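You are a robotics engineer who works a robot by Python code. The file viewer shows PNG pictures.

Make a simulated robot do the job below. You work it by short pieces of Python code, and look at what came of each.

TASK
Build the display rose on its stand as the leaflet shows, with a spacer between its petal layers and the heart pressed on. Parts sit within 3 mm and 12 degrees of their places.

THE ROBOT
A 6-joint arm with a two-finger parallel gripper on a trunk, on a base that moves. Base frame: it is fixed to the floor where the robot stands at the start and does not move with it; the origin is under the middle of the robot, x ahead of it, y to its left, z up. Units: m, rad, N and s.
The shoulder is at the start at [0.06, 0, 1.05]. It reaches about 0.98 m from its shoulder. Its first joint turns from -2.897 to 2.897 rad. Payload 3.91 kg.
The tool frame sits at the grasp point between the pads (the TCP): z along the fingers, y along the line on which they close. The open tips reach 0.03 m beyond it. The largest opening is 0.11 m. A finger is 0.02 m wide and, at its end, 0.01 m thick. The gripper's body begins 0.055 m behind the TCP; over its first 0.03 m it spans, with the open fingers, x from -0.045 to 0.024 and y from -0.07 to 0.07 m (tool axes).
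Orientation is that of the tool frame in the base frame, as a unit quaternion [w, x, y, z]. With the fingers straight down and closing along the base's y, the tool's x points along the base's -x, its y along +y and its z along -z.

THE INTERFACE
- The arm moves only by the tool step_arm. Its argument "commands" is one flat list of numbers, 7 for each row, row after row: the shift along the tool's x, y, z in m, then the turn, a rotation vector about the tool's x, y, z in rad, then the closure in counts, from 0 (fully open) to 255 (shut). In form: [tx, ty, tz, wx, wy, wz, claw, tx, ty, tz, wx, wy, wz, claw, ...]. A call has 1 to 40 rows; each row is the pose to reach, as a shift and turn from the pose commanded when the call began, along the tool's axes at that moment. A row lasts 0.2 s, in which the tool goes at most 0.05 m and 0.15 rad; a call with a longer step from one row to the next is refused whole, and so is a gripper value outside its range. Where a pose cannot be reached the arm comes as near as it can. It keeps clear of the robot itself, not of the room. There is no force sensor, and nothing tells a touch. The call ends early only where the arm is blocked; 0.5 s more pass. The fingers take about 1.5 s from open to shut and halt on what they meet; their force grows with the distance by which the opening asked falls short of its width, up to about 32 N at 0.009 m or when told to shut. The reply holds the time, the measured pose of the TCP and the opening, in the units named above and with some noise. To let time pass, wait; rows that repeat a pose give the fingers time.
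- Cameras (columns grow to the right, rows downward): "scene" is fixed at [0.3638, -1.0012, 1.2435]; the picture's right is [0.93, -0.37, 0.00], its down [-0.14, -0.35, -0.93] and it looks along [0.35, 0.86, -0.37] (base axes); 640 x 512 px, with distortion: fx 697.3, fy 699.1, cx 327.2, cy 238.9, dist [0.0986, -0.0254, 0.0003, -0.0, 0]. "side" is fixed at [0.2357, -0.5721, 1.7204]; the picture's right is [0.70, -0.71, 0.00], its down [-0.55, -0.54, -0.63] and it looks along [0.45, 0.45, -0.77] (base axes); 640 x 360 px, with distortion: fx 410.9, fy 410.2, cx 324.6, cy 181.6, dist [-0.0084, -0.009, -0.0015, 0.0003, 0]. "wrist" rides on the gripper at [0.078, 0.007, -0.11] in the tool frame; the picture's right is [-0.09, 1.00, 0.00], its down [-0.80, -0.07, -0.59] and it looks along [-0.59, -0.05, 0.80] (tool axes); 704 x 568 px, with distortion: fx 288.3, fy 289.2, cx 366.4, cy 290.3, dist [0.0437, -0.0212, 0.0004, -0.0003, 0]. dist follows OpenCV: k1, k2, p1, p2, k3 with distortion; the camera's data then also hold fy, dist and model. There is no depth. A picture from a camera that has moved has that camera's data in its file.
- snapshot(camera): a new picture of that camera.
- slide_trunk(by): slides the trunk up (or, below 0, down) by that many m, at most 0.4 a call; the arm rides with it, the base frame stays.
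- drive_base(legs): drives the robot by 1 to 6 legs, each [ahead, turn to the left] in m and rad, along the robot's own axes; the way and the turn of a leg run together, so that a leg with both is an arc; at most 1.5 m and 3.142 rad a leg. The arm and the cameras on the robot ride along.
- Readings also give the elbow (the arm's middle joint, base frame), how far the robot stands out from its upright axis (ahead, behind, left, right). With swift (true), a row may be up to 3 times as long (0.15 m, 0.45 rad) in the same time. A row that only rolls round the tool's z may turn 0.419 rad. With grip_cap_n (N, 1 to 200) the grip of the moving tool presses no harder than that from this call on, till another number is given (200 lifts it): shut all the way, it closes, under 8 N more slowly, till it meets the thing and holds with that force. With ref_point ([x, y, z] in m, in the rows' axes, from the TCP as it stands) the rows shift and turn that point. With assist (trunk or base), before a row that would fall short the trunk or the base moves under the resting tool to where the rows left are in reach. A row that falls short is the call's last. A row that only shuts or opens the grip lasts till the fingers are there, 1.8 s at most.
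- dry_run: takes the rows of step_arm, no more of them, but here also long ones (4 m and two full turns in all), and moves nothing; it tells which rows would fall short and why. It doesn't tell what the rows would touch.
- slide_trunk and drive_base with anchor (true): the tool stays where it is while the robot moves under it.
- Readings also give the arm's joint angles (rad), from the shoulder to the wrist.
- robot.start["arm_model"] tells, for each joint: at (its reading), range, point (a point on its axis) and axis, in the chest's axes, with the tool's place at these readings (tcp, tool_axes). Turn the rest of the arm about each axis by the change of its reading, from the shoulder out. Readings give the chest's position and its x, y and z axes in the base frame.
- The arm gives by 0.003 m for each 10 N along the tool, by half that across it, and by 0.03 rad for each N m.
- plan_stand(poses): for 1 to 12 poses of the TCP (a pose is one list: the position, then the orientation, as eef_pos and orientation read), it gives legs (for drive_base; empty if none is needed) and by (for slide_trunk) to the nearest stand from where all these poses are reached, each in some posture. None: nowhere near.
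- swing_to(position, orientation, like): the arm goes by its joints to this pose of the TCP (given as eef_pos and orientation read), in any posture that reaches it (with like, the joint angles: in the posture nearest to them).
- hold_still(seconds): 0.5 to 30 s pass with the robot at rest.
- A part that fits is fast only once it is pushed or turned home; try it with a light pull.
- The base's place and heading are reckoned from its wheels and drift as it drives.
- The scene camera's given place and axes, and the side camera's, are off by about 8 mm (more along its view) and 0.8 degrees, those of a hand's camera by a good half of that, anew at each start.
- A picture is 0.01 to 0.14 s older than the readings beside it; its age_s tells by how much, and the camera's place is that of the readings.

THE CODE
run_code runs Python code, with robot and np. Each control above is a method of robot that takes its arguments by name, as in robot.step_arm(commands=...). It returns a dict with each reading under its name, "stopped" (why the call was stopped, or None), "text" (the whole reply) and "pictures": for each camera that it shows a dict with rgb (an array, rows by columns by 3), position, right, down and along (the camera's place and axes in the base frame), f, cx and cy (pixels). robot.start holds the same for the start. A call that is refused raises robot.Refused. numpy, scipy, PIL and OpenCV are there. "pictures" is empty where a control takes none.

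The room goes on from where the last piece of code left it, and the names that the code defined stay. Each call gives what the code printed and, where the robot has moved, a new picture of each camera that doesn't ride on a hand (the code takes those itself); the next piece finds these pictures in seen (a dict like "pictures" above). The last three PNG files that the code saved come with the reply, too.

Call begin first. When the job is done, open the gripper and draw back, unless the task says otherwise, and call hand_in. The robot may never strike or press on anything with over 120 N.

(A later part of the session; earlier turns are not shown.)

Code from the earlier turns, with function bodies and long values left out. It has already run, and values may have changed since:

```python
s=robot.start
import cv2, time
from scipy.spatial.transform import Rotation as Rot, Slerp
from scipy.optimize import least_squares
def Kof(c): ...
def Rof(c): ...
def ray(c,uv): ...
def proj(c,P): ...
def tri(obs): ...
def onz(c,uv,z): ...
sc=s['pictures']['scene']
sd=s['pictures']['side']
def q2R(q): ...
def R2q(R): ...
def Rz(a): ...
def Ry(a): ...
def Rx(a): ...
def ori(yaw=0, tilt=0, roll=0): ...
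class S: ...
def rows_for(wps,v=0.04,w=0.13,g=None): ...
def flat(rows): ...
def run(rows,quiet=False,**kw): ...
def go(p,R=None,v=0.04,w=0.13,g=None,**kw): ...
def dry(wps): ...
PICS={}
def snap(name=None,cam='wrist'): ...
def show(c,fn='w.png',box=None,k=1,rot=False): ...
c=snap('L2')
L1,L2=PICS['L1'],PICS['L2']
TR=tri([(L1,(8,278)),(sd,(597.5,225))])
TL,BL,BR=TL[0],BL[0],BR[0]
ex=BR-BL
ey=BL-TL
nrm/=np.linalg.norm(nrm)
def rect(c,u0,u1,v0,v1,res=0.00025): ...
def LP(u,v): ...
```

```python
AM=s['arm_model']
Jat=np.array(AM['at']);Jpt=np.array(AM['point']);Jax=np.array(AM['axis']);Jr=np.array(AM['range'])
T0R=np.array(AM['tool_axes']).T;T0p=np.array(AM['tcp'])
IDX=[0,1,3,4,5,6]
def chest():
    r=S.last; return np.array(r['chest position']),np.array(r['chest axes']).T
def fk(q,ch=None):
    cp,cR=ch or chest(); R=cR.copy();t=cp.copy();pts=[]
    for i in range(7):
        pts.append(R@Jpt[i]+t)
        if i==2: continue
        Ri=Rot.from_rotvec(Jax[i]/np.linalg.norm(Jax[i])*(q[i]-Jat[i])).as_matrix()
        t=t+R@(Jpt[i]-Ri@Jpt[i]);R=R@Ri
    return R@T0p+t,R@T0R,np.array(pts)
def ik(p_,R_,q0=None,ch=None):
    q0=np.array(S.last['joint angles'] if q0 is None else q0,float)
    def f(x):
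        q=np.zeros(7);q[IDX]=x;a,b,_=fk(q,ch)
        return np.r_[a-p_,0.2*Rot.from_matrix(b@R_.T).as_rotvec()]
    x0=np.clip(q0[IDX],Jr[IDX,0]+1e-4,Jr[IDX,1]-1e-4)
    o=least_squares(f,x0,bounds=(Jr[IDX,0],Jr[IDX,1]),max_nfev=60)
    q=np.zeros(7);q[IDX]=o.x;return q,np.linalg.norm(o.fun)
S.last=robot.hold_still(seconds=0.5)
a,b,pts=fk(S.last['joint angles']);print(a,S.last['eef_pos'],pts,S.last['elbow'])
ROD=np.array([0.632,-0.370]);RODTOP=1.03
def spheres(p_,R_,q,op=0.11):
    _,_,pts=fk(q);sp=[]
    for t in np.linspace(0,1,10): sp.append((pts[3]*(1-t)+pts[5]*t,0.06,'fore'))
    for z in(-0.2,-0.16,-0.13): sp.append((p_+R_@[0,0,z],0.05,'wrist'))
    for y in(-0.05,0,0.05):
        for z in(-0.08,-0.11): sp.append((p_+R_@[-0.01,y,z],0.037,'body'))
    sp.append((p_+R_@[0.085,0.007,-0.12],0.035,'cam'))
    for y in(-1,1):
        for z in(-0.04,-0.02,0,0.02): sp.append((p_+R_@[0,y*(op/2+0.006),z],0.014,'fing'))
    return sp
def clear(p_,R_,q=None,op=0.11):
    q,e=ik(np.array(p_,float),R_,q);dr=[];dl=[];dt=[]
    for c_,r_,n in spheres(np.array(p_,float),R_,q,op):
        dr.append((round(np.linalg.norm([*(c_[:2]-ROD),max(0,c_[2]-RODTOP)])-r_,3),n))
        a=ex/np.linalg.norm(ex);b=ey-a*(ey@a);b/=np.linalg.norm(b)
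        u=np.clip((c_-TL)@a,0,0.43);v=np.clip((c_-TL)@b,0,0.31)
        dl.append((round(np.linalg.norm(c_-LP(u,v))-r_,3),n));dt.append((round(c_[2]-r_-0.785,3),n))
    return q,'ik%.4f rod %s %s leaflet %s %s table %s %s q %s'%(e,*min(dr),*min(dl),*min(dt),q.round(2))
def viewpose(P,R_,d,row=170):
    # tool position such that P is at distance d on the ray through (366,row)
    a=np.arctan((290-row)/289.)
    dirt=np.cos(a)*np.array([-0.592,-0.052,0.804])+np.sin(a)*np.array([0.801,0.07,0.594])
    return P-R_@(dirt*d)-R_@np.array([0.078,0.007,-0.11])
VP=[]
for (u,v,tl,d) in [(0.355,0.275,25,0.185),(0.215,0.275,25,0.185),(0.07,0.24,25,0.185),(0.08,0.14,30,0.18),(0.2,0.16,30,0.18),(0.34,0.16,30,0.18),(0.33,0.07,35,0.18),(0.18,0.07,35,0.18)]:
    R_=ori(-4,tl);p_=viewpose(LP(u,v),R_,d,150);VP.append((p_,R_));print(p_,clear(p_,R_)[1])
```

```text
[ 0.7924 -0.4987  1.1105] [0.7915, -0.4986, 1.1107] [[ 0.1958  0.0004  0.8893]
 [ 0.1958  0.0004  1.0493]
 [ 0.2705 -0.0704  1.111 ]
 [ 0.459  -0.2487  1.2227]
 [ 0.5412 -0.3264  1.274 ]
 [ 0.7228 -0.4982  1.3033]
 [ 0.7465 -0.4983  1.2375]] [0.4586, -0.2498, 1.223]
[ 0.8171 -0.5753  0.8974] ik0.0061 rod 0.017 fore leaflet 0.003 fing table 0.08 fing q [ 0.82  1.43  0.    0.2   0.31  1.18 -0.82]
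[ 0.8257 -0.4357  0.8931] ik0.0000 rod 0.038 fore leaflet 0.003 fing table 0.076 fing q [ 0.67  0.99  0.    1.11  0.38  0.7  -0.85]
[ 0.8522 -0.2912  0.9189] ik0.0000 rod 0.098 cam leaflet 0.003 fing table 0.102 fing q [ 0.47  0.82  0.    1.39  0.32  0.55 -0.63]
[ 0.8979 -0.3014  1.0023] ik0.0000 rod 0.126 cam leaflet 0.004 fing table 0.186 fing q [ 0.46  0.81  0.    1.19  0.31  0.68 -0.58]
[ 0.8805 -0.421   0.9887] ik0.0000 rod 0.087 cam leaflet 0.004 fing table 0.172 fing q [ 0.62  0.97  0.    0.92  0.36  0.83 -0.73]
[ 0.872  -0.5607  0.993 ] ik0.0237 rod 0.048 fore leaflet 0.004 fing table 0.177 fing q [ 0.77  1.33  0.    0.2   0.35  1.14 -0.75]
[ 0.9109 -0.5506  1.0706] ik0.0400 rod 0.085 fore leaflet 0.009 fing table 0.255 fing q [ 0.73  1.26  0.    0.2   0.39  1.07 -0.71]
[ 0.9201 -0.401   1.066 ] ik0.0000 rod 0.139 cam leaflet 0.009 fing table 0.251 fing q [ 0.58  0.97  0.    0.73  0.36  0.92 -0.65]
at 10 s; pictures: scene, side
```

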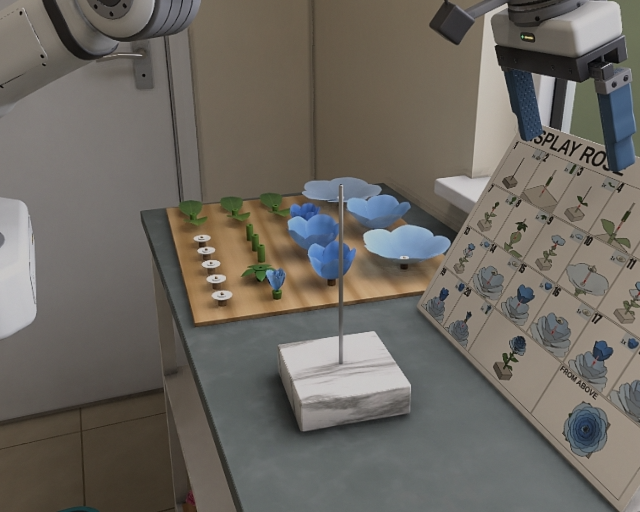

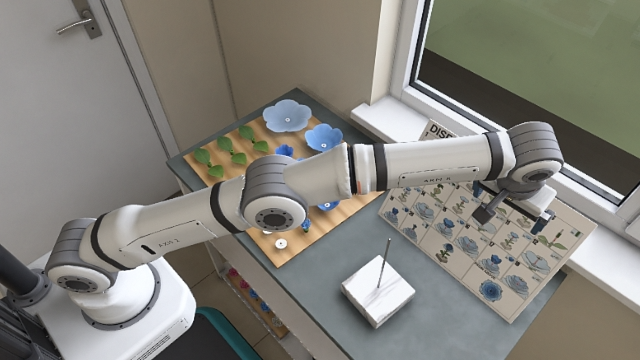

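```python
VP=[]
for (u,v,yaw,tl,d) in [(0.30,0.08,-15,38,0.225),(0.17,0.08,-4,38,0.21),(0.08,0.14,-4,33,0.21),(0.2,0.16,-4,33,0.21),(0.32,0.17,-15,33,0.22),(0.345,0.275,-20,22,0.225),(0.215,0.275,-4,25,0.21),(0.07,0.25,-4,25,0.21)]:
    R_=ori(yaw,tl);p_=viewpose(LP(u,v),R_,d,150);VP.append((p_,R_));print(p_,clear(p_,R_)[1])
for i in range(5):
    go(*VP[i],v=0.03);robot.hold_still(seconds=0.5);snap('LV%d'%i)
show(rect(PICS['LV1'],0.06,0.28,0.03,0.17,0.00015),'a.png')
show(rect(PICS['LV0'],0.2,0.42,0.03,0.17,0.00015),'b.png')
show(rect(PICS['LV2'],0.0,0.22,0.09,0.23,0.00015),'c.png')
```

```text
[ 0.8706 -0.5097  1.0906] ik0.0000 rod 0.14 cam leaflet 0.048 fing table 0.276 fing q [ 0.71  1.01  0.    0.6   0.34  0.95 -0.57]
[ 0.8891 -0.3886  1.0767] ik0.0000 rod 0.112 cam leaflet 0.042 fing table 0.262 fing q [ 0.59  0.81  0.    1.02  0.46  0.77 -0.76]
[ 0.8732 -0.2992  1.0242] ik0.0000 rod 0.11 cam leaflet 0.036 fing table 0.208 fing q [ 0.48  0.71  0.    1.33  0.39  0.6  -0.67]
[ 0.8557 -0.4188  1.0106] ik0.0000 rod 0.065 cam leaflet 0.036 fing table 0.195 fing q [ 0.64  0.86  0.    1.09  0.45  0.75 -0.83]
[ 0.8367 -0.5327  1.0129] ik0.0000 rod 0.112 cam leaflet 0.037 fing table 0.197 fing q [ 0.76  1.04  0.    0.73  0.34  0.88 -0.65]
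[ 0.8002 -0.5613  0.9302] ik0.0000 rod 0.061 fore leaflet 0.022 fing table 0.113 fing q [ 0.79  1.19  0.    0.6   0.19  1.01 -0.51]
[ 0.8112 -0.4343  0.9134] ik0.0000 rod 0.036 cam leaflet 0.026 fing table 0.096 fing q [ 0.68  0.93  0.    1.18  0.38  0.7  -0.86]
[ 0.8327 -0.2897  0.9306] ik0.0000 rod 0.086 cam leaflet 0.026 fing table 0.113 fing q [ 0.48  0.76  0.    1.47  0.33  0.53 -0.66]
t10.8 pos [ 0.874  -0.5086  1.0911] err mm [3.4 1.1 0.5] deg [-0.2  -0.12 -0.01] open 0.1099 q [ 0.71  1.02  0.    0.59  0.33  0.95 -0.56]
t12.8 pos [ 0.8913 -0.388   1.0782] err mm [2.2 0.6 1.5] deg [-0.1   0.15 -0.28] open 0.1099 q [ 0.58  0.81  0.    1.02  0.44  0.76 -0.75]
t14.6 pos [ 0.8737 -0.2997  1.0247] err mm [ 0.5 -0.5  0.5] deg [ 0.08 -0.14  0.08] open 0.1099 q [ 0.48  0.71  0.    1.33  0.39  0.6  -0.67]
t16.5 pos [ 0.8552 -0.4197  1.0117] err mm [-0.5 -0.9  1.1] deg [ 0.41 -0.15  0.18] open 0.1099 q [ 0.65  0.86  0.    1.09  0.46  0.75 -0.84]
t18.2 pos [ 0.8373 -0.5351  1.0156] err mm [ 0.6 -2.4  2.7] deg [0.26 0.27 0.08] open 0.1099 q [ 0.76  1.04  0.    0.71  0.34  0.9  -0.64]
at 19 s; pictures: scene, side, a.png, b.png, c.png
```

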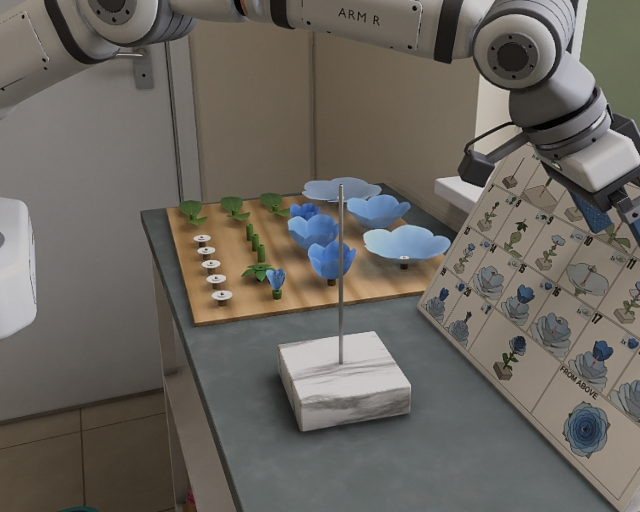

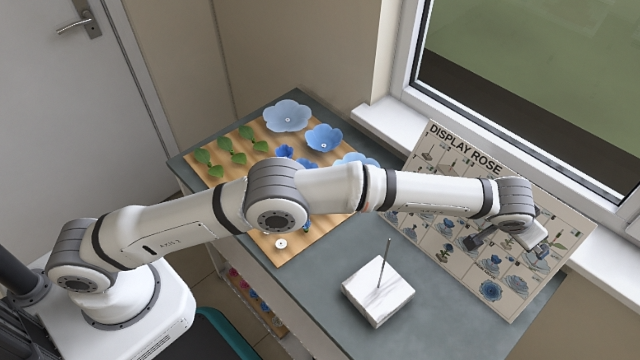

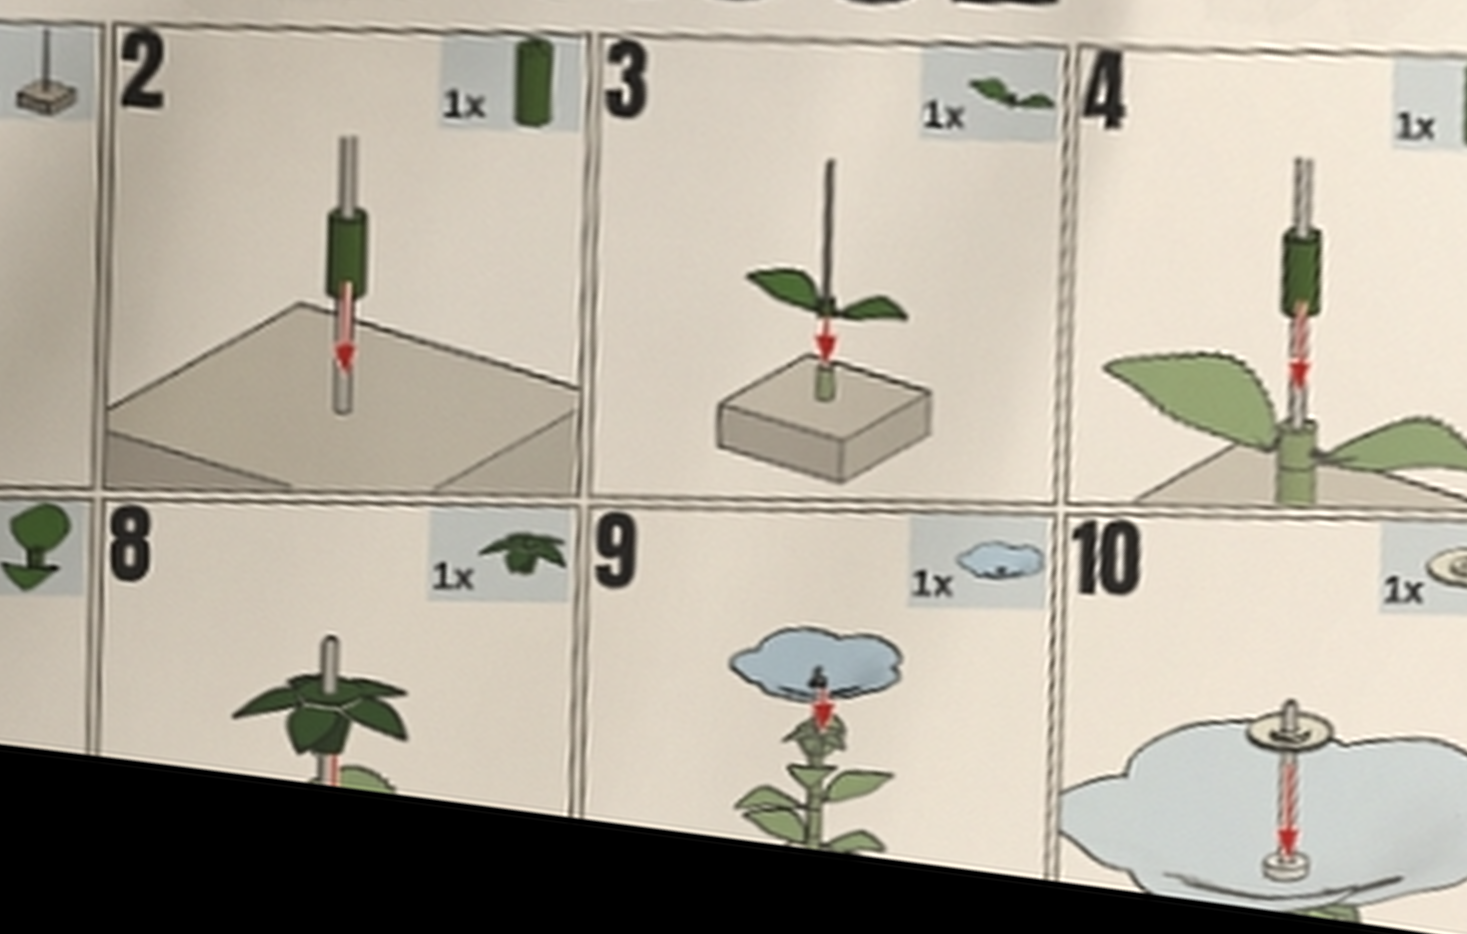

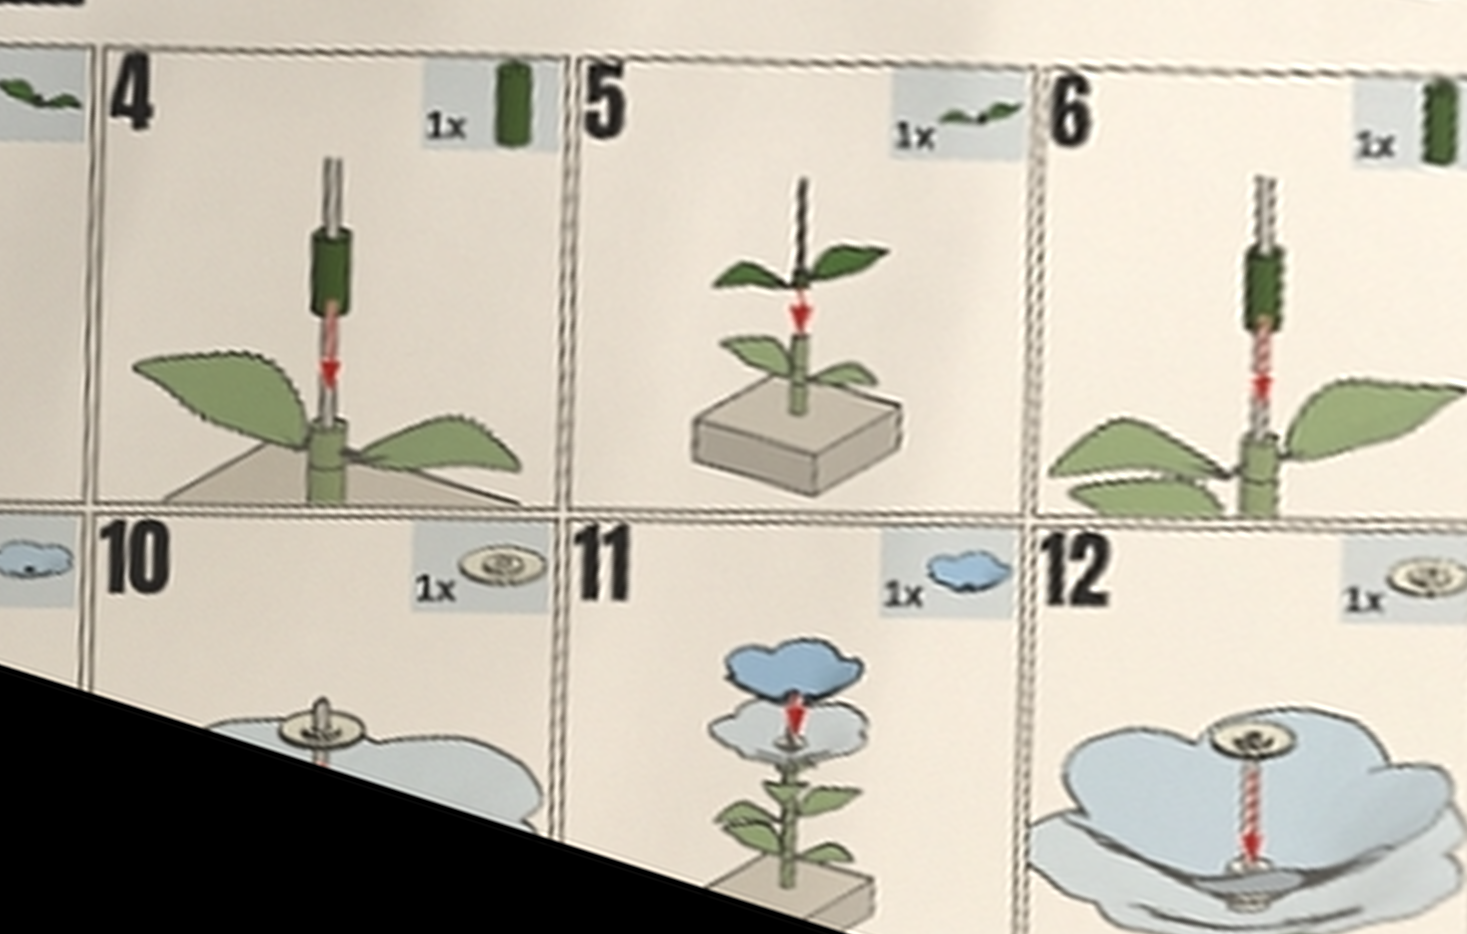

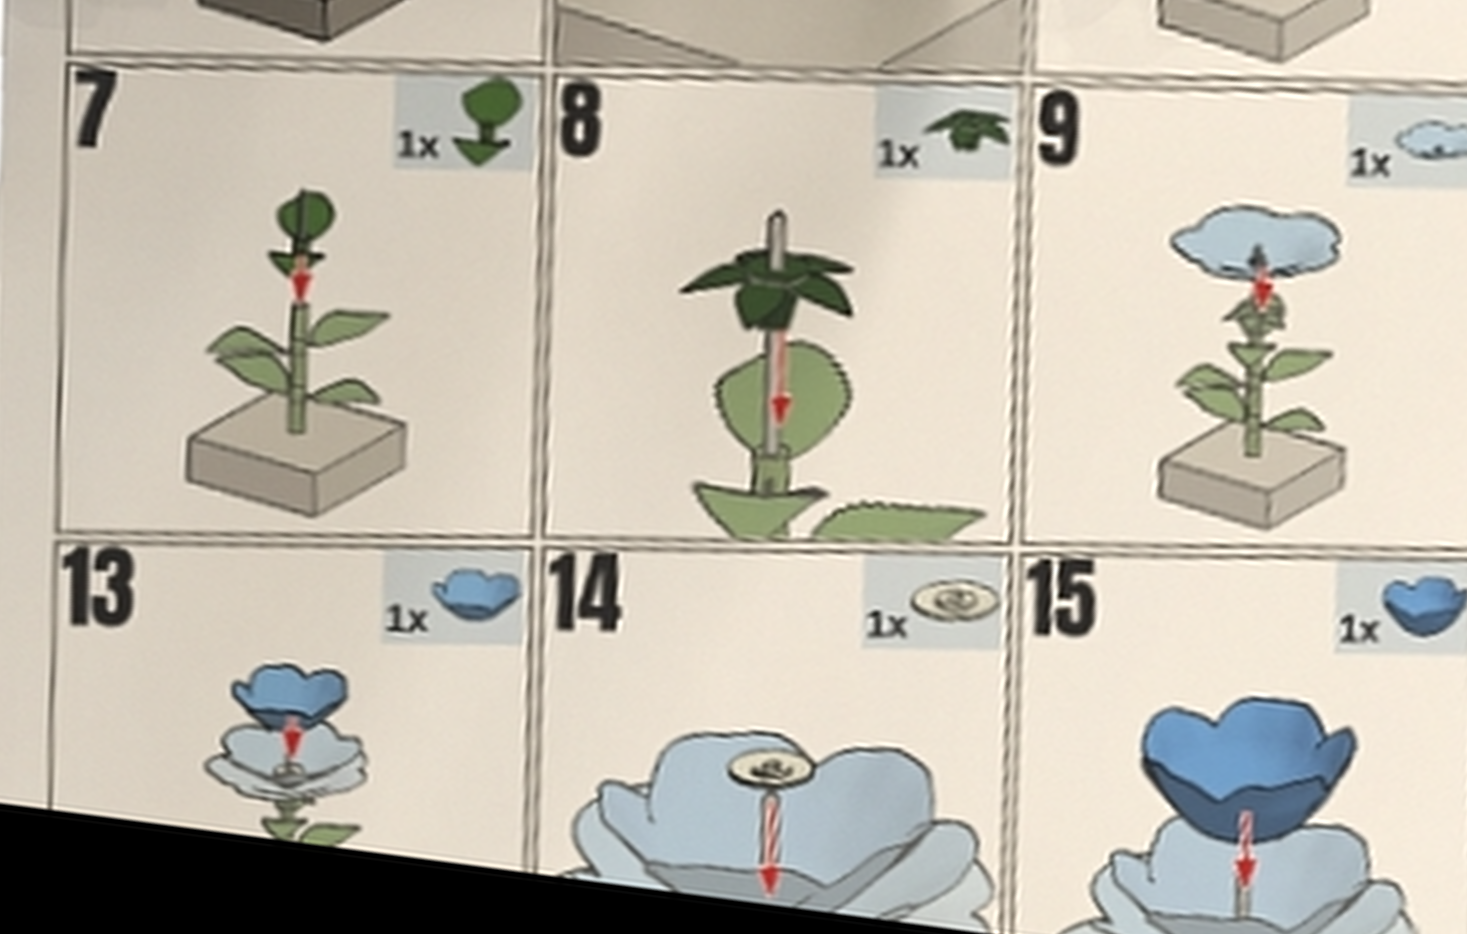

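```python
go(VP[5][0]+[-0.003,0,0.004],VP[5][1],v=0.02);robot.hold_still(seconds=0.5);snap('LV5')
for k in range(3):
    go(S.p+np.array([0,0.0031,0.0007]),quiet=True);robot.hold_still(seconds=0.5);snap('LV5_%d'%k)
go(VP[6][0]+[0.004,-0.02,0.012],VP[6][1],v=0.02);robot.hold_still(seconds=0.5);snap('LV6')
show(rect(PICS['LV5'],0.28,0.42,0.22,0.32,0.0001),'a.png')
show(rect(PICS['LV6'],0.14,0.28,0.22,0.32,0.0001),'b.png')
show(rect(PICS['LV4'],0.2,0.42,0.10,0.25,0.00015),'c.png')
```

```text
t20.1 pos [ 0.7978 -0.5602  0.9365] err mm [0.6 1.1 2.3] deg [ 0.14 -0.26  0.33] open 0.1099 q [ 0.79  1.17  0.    0.62  0.19  1.01 -0.52]
t25.4 pos [ 0.817  -0.4537  0.9267] err mm [1.8 0.6 1.3] deg [-0.12 -0.2  -0.25] open 0.1099 q [ 0.7   0.96  0.    1.08  0.36  0.77 -0.84]
at 26 s; pictures: scene, side, a.png, b.png, c.png
```

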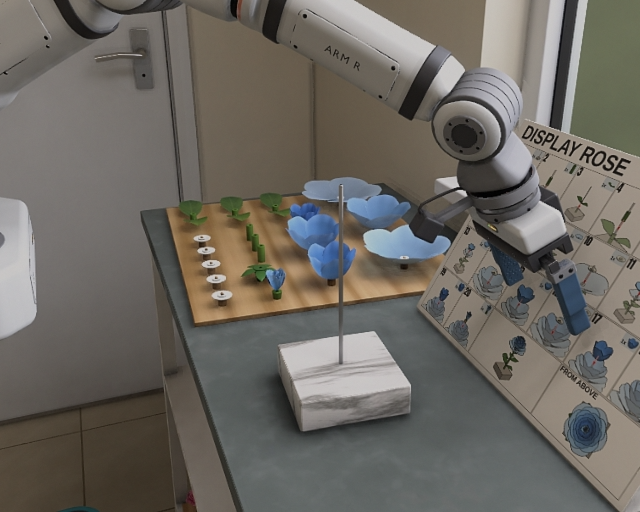

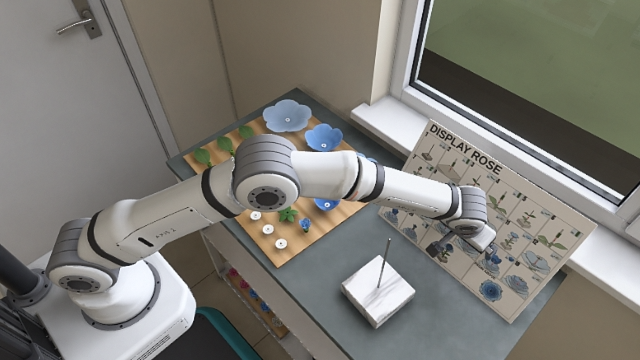

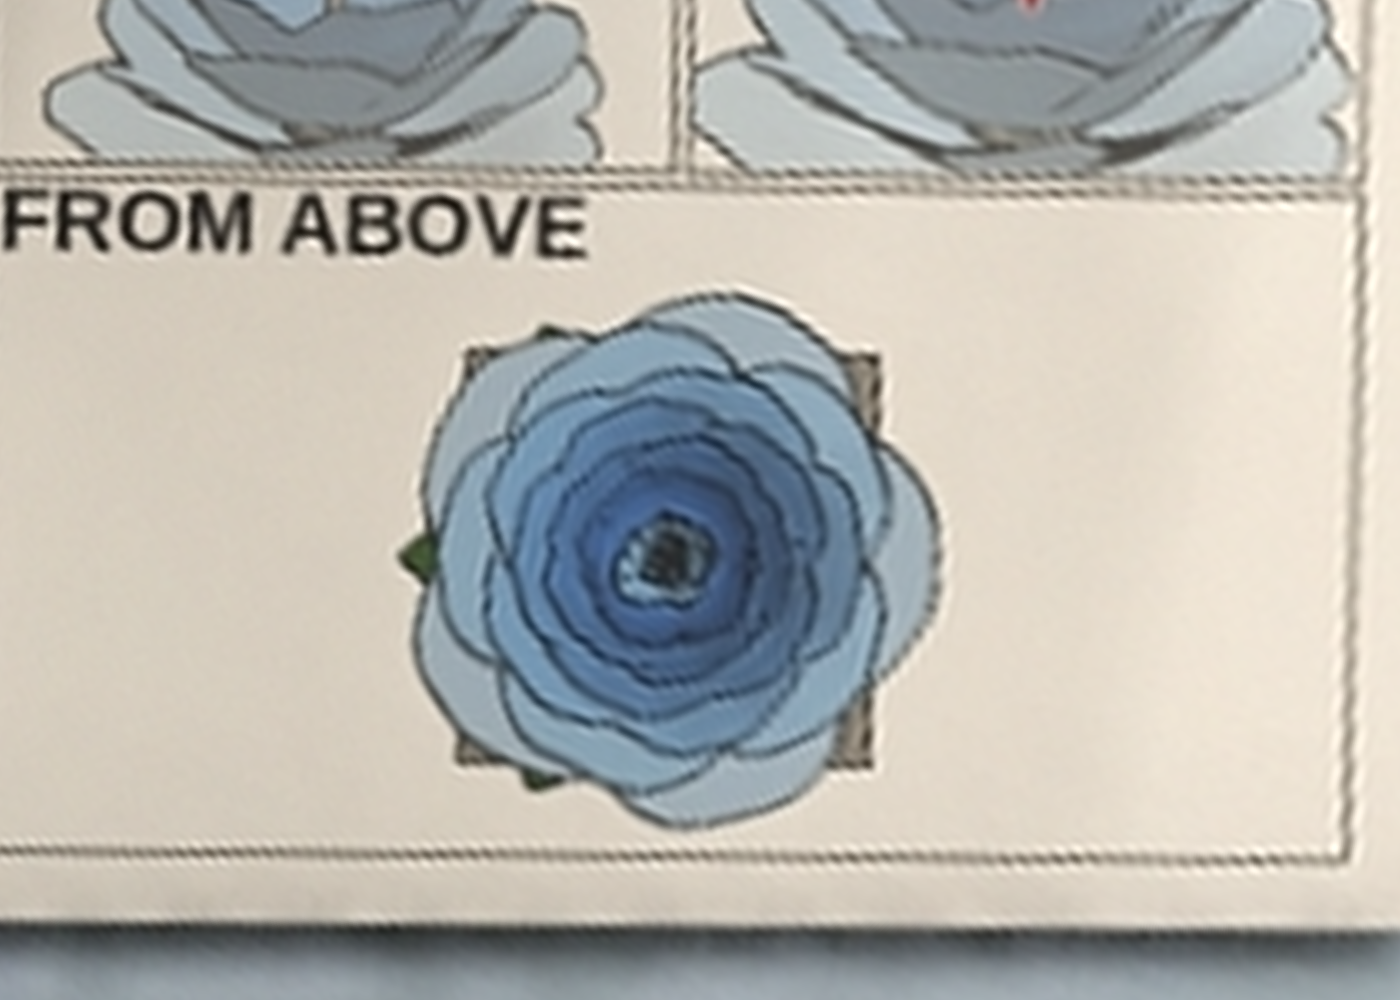

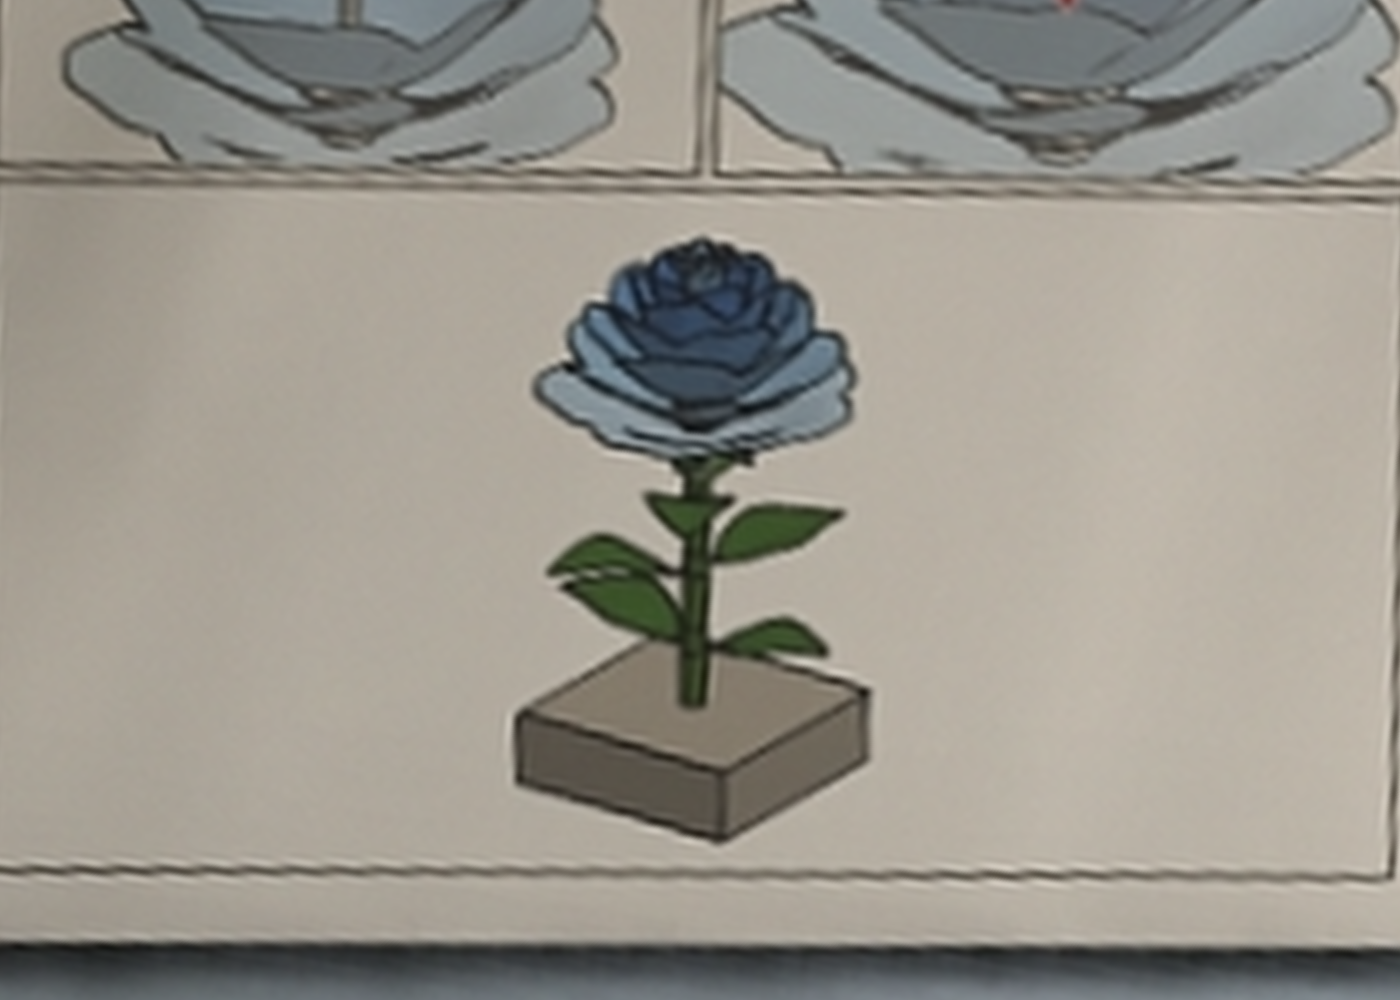

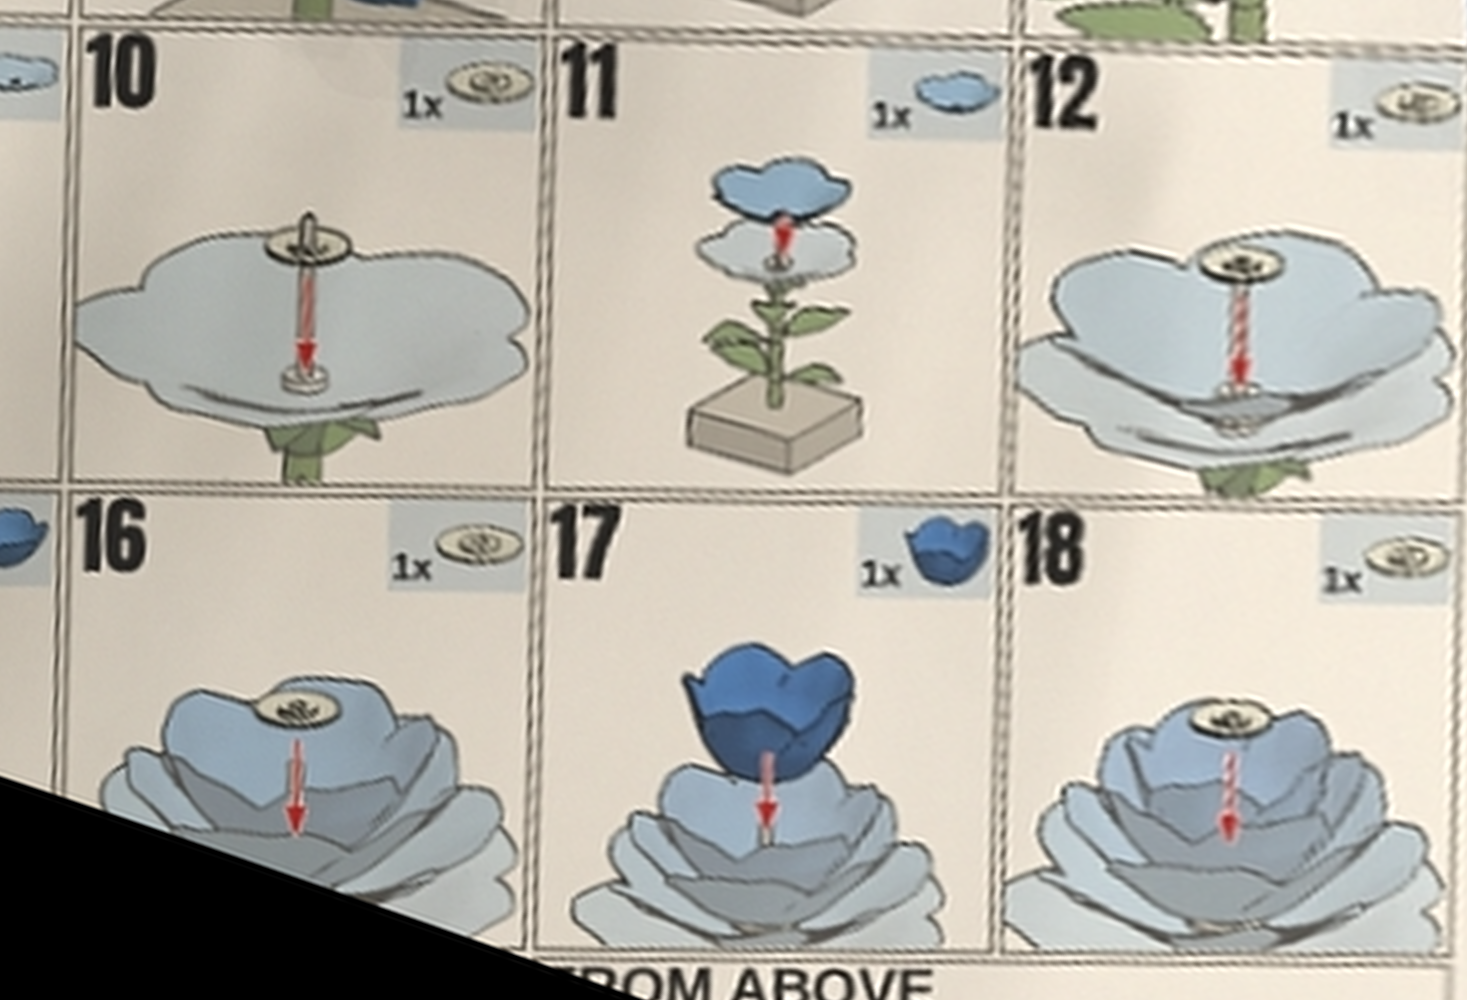

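```python
go((0.845,-0.43,0.98),VP[7][1],v=0.02)
go((0.85,-0.29,0.98),VP[7][1],v=0.02)
go(VP[7][0]+[0,0,0.008],v=0.02);robot.hold_still(seconds=0.5);snap('LV7')
show(rect(PICS['LV7'],0.0,0.15,0.22,0.32,0.0001),'a.png')
show(rect(PICS['LV3'],0.06,0.29,0.15,0.25,0.00015),'b.png')
go((0.83,-0.25,1.10),ori(0,20))
# stack the from-above views
ims=[rect(PICS[k],0.308,0.385,0.24,0.312,0.00008) for k in ['LV5','LV5_0','LV5_1','LV5_2','LV6']]
ref=cv2.cvtColor(ims[0],cv2.COLOR_RGB2GRAY).astype(np.float32);acc=[ims[0].astype(np.float32)]
for im in ims[1:]:
    g_=cv2.cvtColor(im,cv2.COLOR_RGB2GRAY).astype(np.float32)
    sh,_=cv2.phaseCorrelate(ref,g_);M=np.array([[1,0,sh[0]],[0,1,sh[1]]],np.float32)
    try:
        cc,M=cv2.findTransformECC(ref,g_,M,cv2.MOTION_AFFINE,(3,100,1e-6),None,5);print(cc)
        if cc>0.97: acc.append(cv2.warpAffine(im,M,ref.shape[::-1],flags=cv2.INTER_LINEAR|cv2.WARP_INVERSE_MAP).astype(np.float32))
    except Exception as e: print('fail')
A=np.mean(acc,0);A=A+1.2*(A-cv2.GaussianBlur(A,(0,0),6));ABOVE=np.clip(A*1.15,0,255).astype(np.uint8);show(ABOVE,'c.png',k=1.3)
```

```text
t27.1 pos [ 0.8473 -0.4301  0.9794] err mm [ 2.3 -0.1 -0.6] deg [-0.12 -0.2  -0.25] open 0.1099 q [ 0.64  0.94  0.    0.98  0.3   0.87 -0.72]
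t29.1 pos [ 0.8505 -0.2914  0.9808] err mm [ 0.5 -1.4  0.8] deg [-0.12 -0.2  -0.25] open 0.1099 q [ 0.46  0.74  0.    1.36  0.27  0.65 -0.57]
t30.2 pos [ 0.8338 -0.2906  0.9389] err mm [ 1.1 -0.9  0.3] deg [-0.01 -0.21 -0.23] open 0.1099 q [ 0.48  0.75  0.    1.46  0.32  0.55 -0.64]
t32.3 pos [ 0.831  -0.2522  1.1018] err mm [ 1.  -2.2  1.8] deg [ 0.04 -0.04 -0.23] open 0.1099 q [ 0.42  0.59  0.    1.27  0.17  0.97 -0.49]
0.9894570714043032
0.9895694606825142
0.9860350806753793
0.9847077468156602
at 32 s; pictures: scene, side, a.png, b.png, c.png
```

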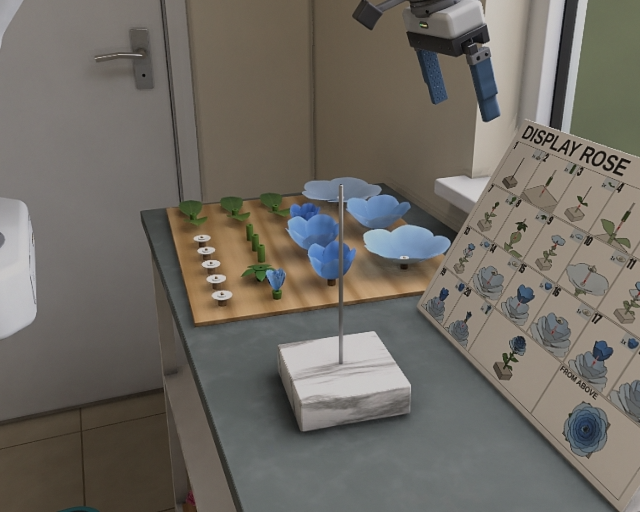

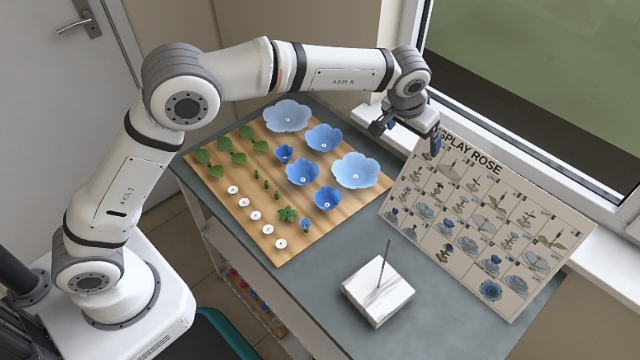

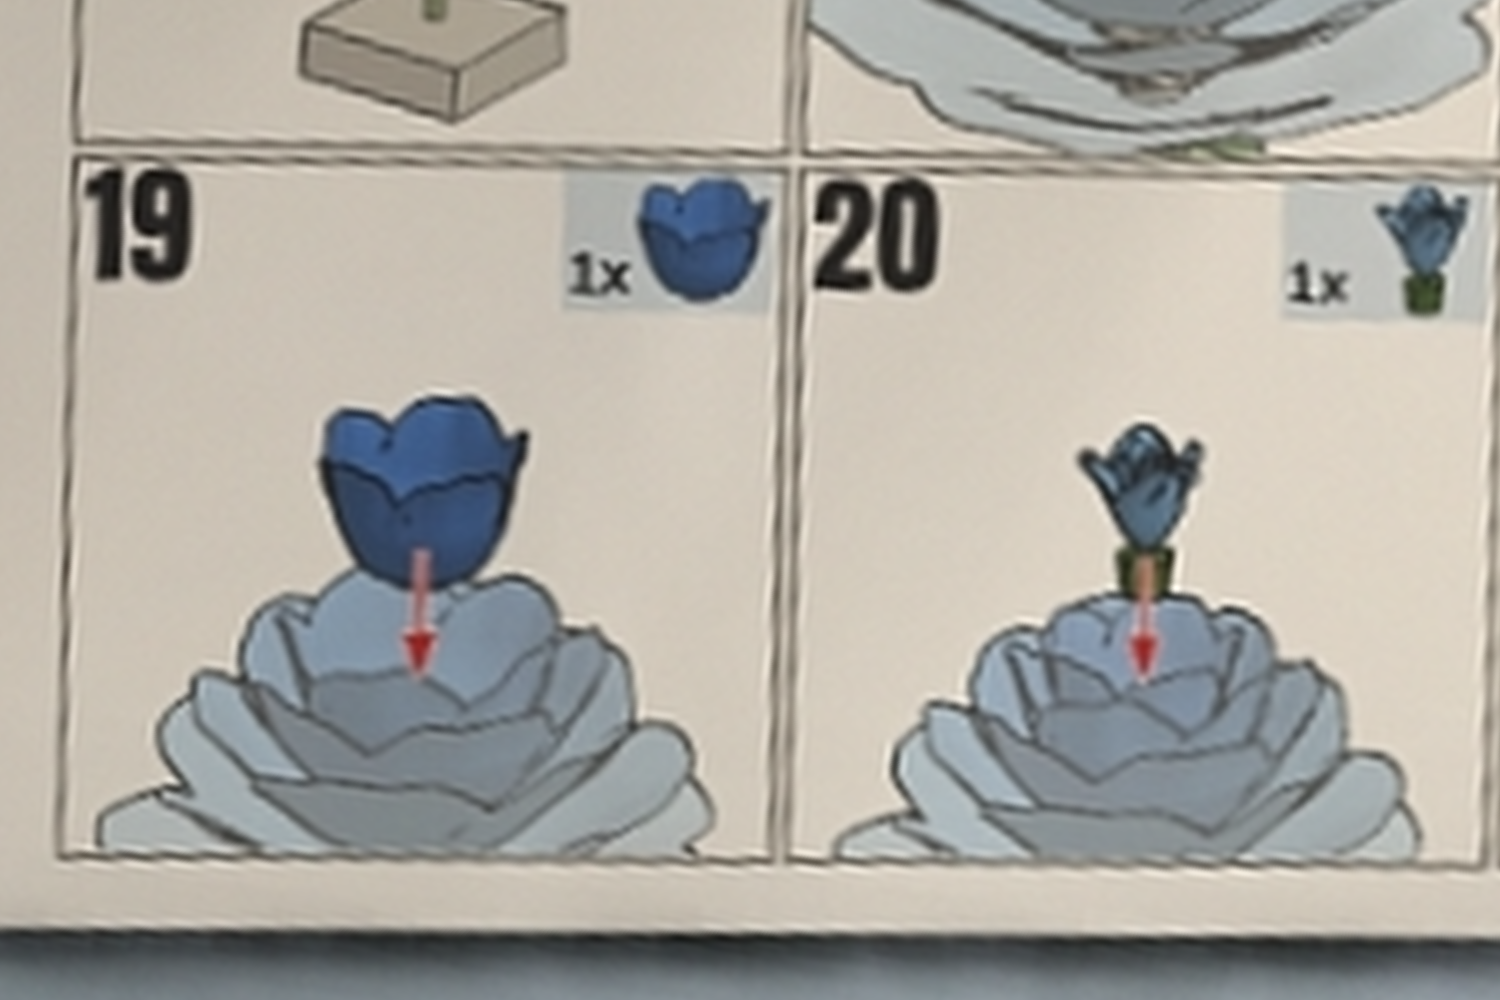

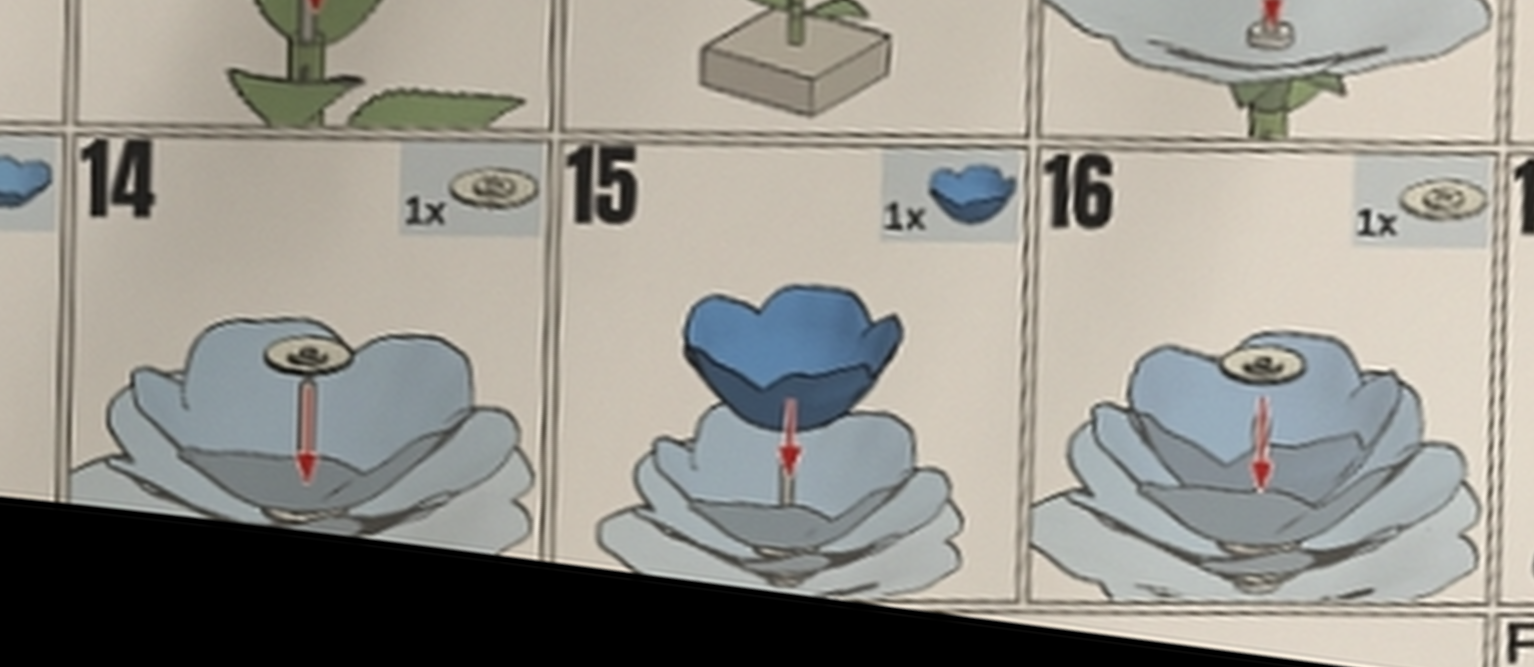

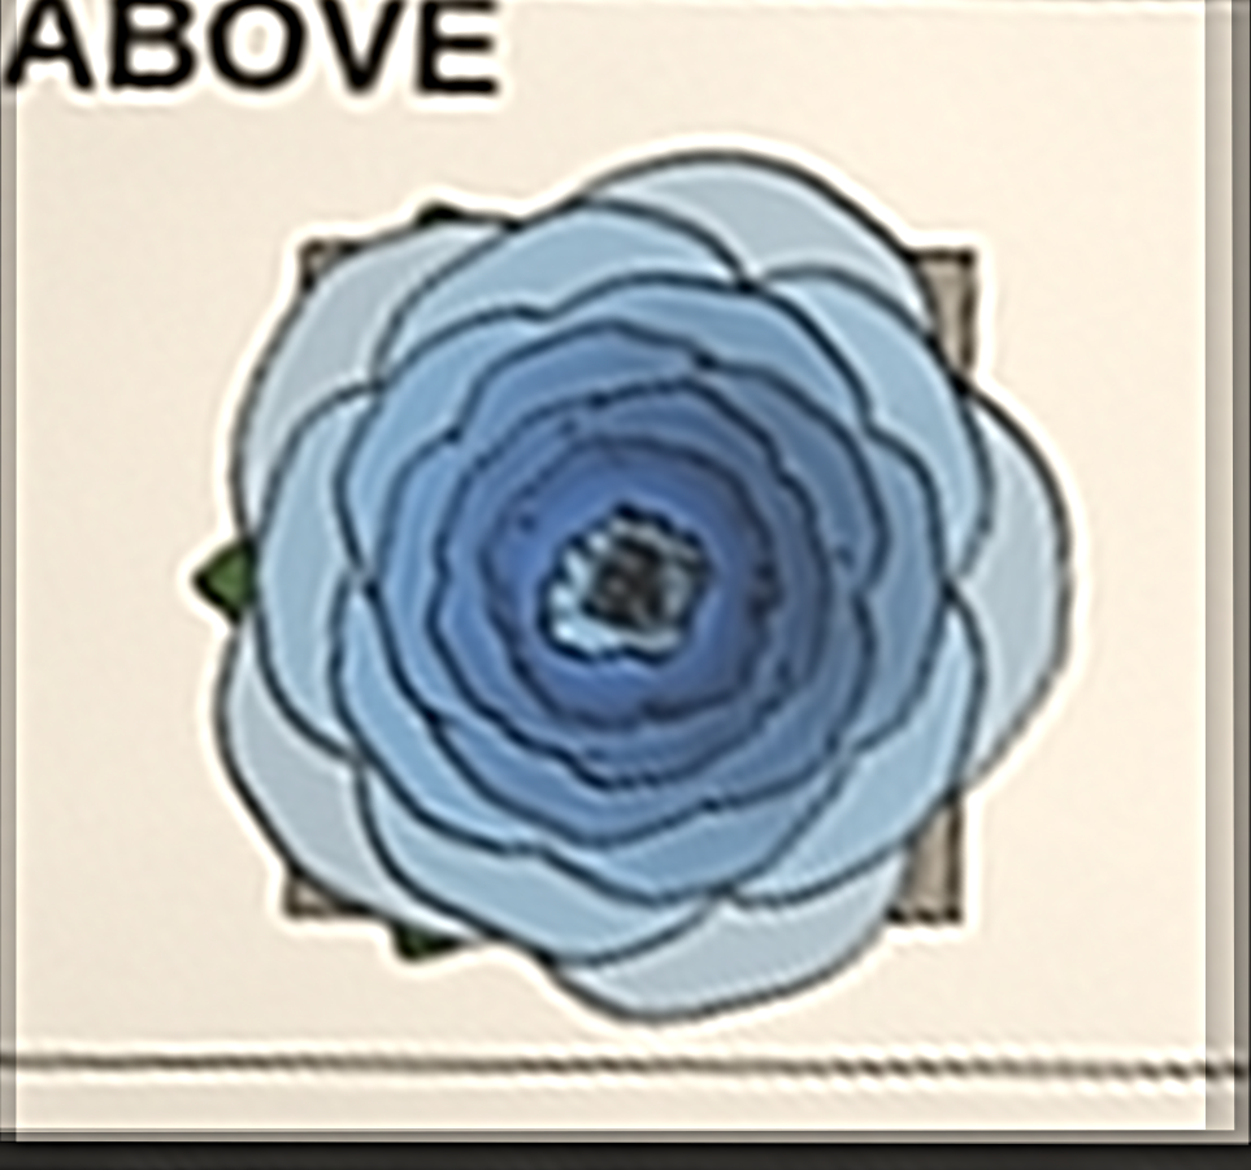

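```python
def settle(t=0.5):
    S.last=robot.hold_still(seconds=t);return S.last
def look(name,p_,R_,**kw):
    q,txt=clear(p_,R_)
    go(p_,R_,quiet=True,**kw);settle();c=snap(name)
    print(name,txt,'err',((np.array(c['r'].get('eef_pos',S.last['eef_pos']))-S.p)*1000).round(1));return c
go((0.75,-0.05,1.05),ori(0,10))
look('B0',(0.72,-0.03,0.93),ori(0,0))
look('B1',(0.72,0.17,0.93),ori(0,0))
look('B2',(0.90,0.10,0.93),ori(0,5))
look('B3',(0.88,-0.07,0.93),ori(0,5))
print(PICS['B3']['r'].keys())
show(PICS['B0'],'a.png',box=(0,0,704,360),k=2);show(PICS['B1'],'b.png',box=(0,0,704,360),k=2);show(PICS['B2'],'c.png',box=(0,0,704,360),k=2)
```

```text
t34.0 pos [ 0.7511 -0.0527  1.0501] err mm [ 1.1 -2.7  0.1] deg [-0.33  0.02 -0.14] open 0.1099 q [ 0.1   0.38  0.    1.72  0.02  0.87 -0.1 ]
B0 ik0.0000 rod 0.269 body leaflet 0.181 fing table 0.111 fing q [ 0.06  0.54  0.    1.82 -0.    0.78 -0.06] err [ 1.8 -1.5  2.1]
B1 ik0.0000 rod 0.463 body leaflet 0.344 fing table 0.111 fing q [-0.31  0.59  0.    1.73 -0.    0.82  0.31] err [1.2 0.7 0.8]
B2 ik0.0000 rod 0.415 fore leaflet 0.234 body table 0.111 fing q [-0.14  0.93  0.    1.08 -0.01  1.04  0.15] err [ 4.5 -1.5 -0.9]
B3 ik0.0000 rod 0.307 fore leaflet 0.073 fing table 0.111 fing q [ 0.11  0.86  0.    1.22  0.01  0.98 -0.11] err [ 1.7  0.7 -0.2]
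dict_keys(['stopped', 'text', 'taken'])
at 42 s; pictures: scene, side, a.png, b.png, c.png
```

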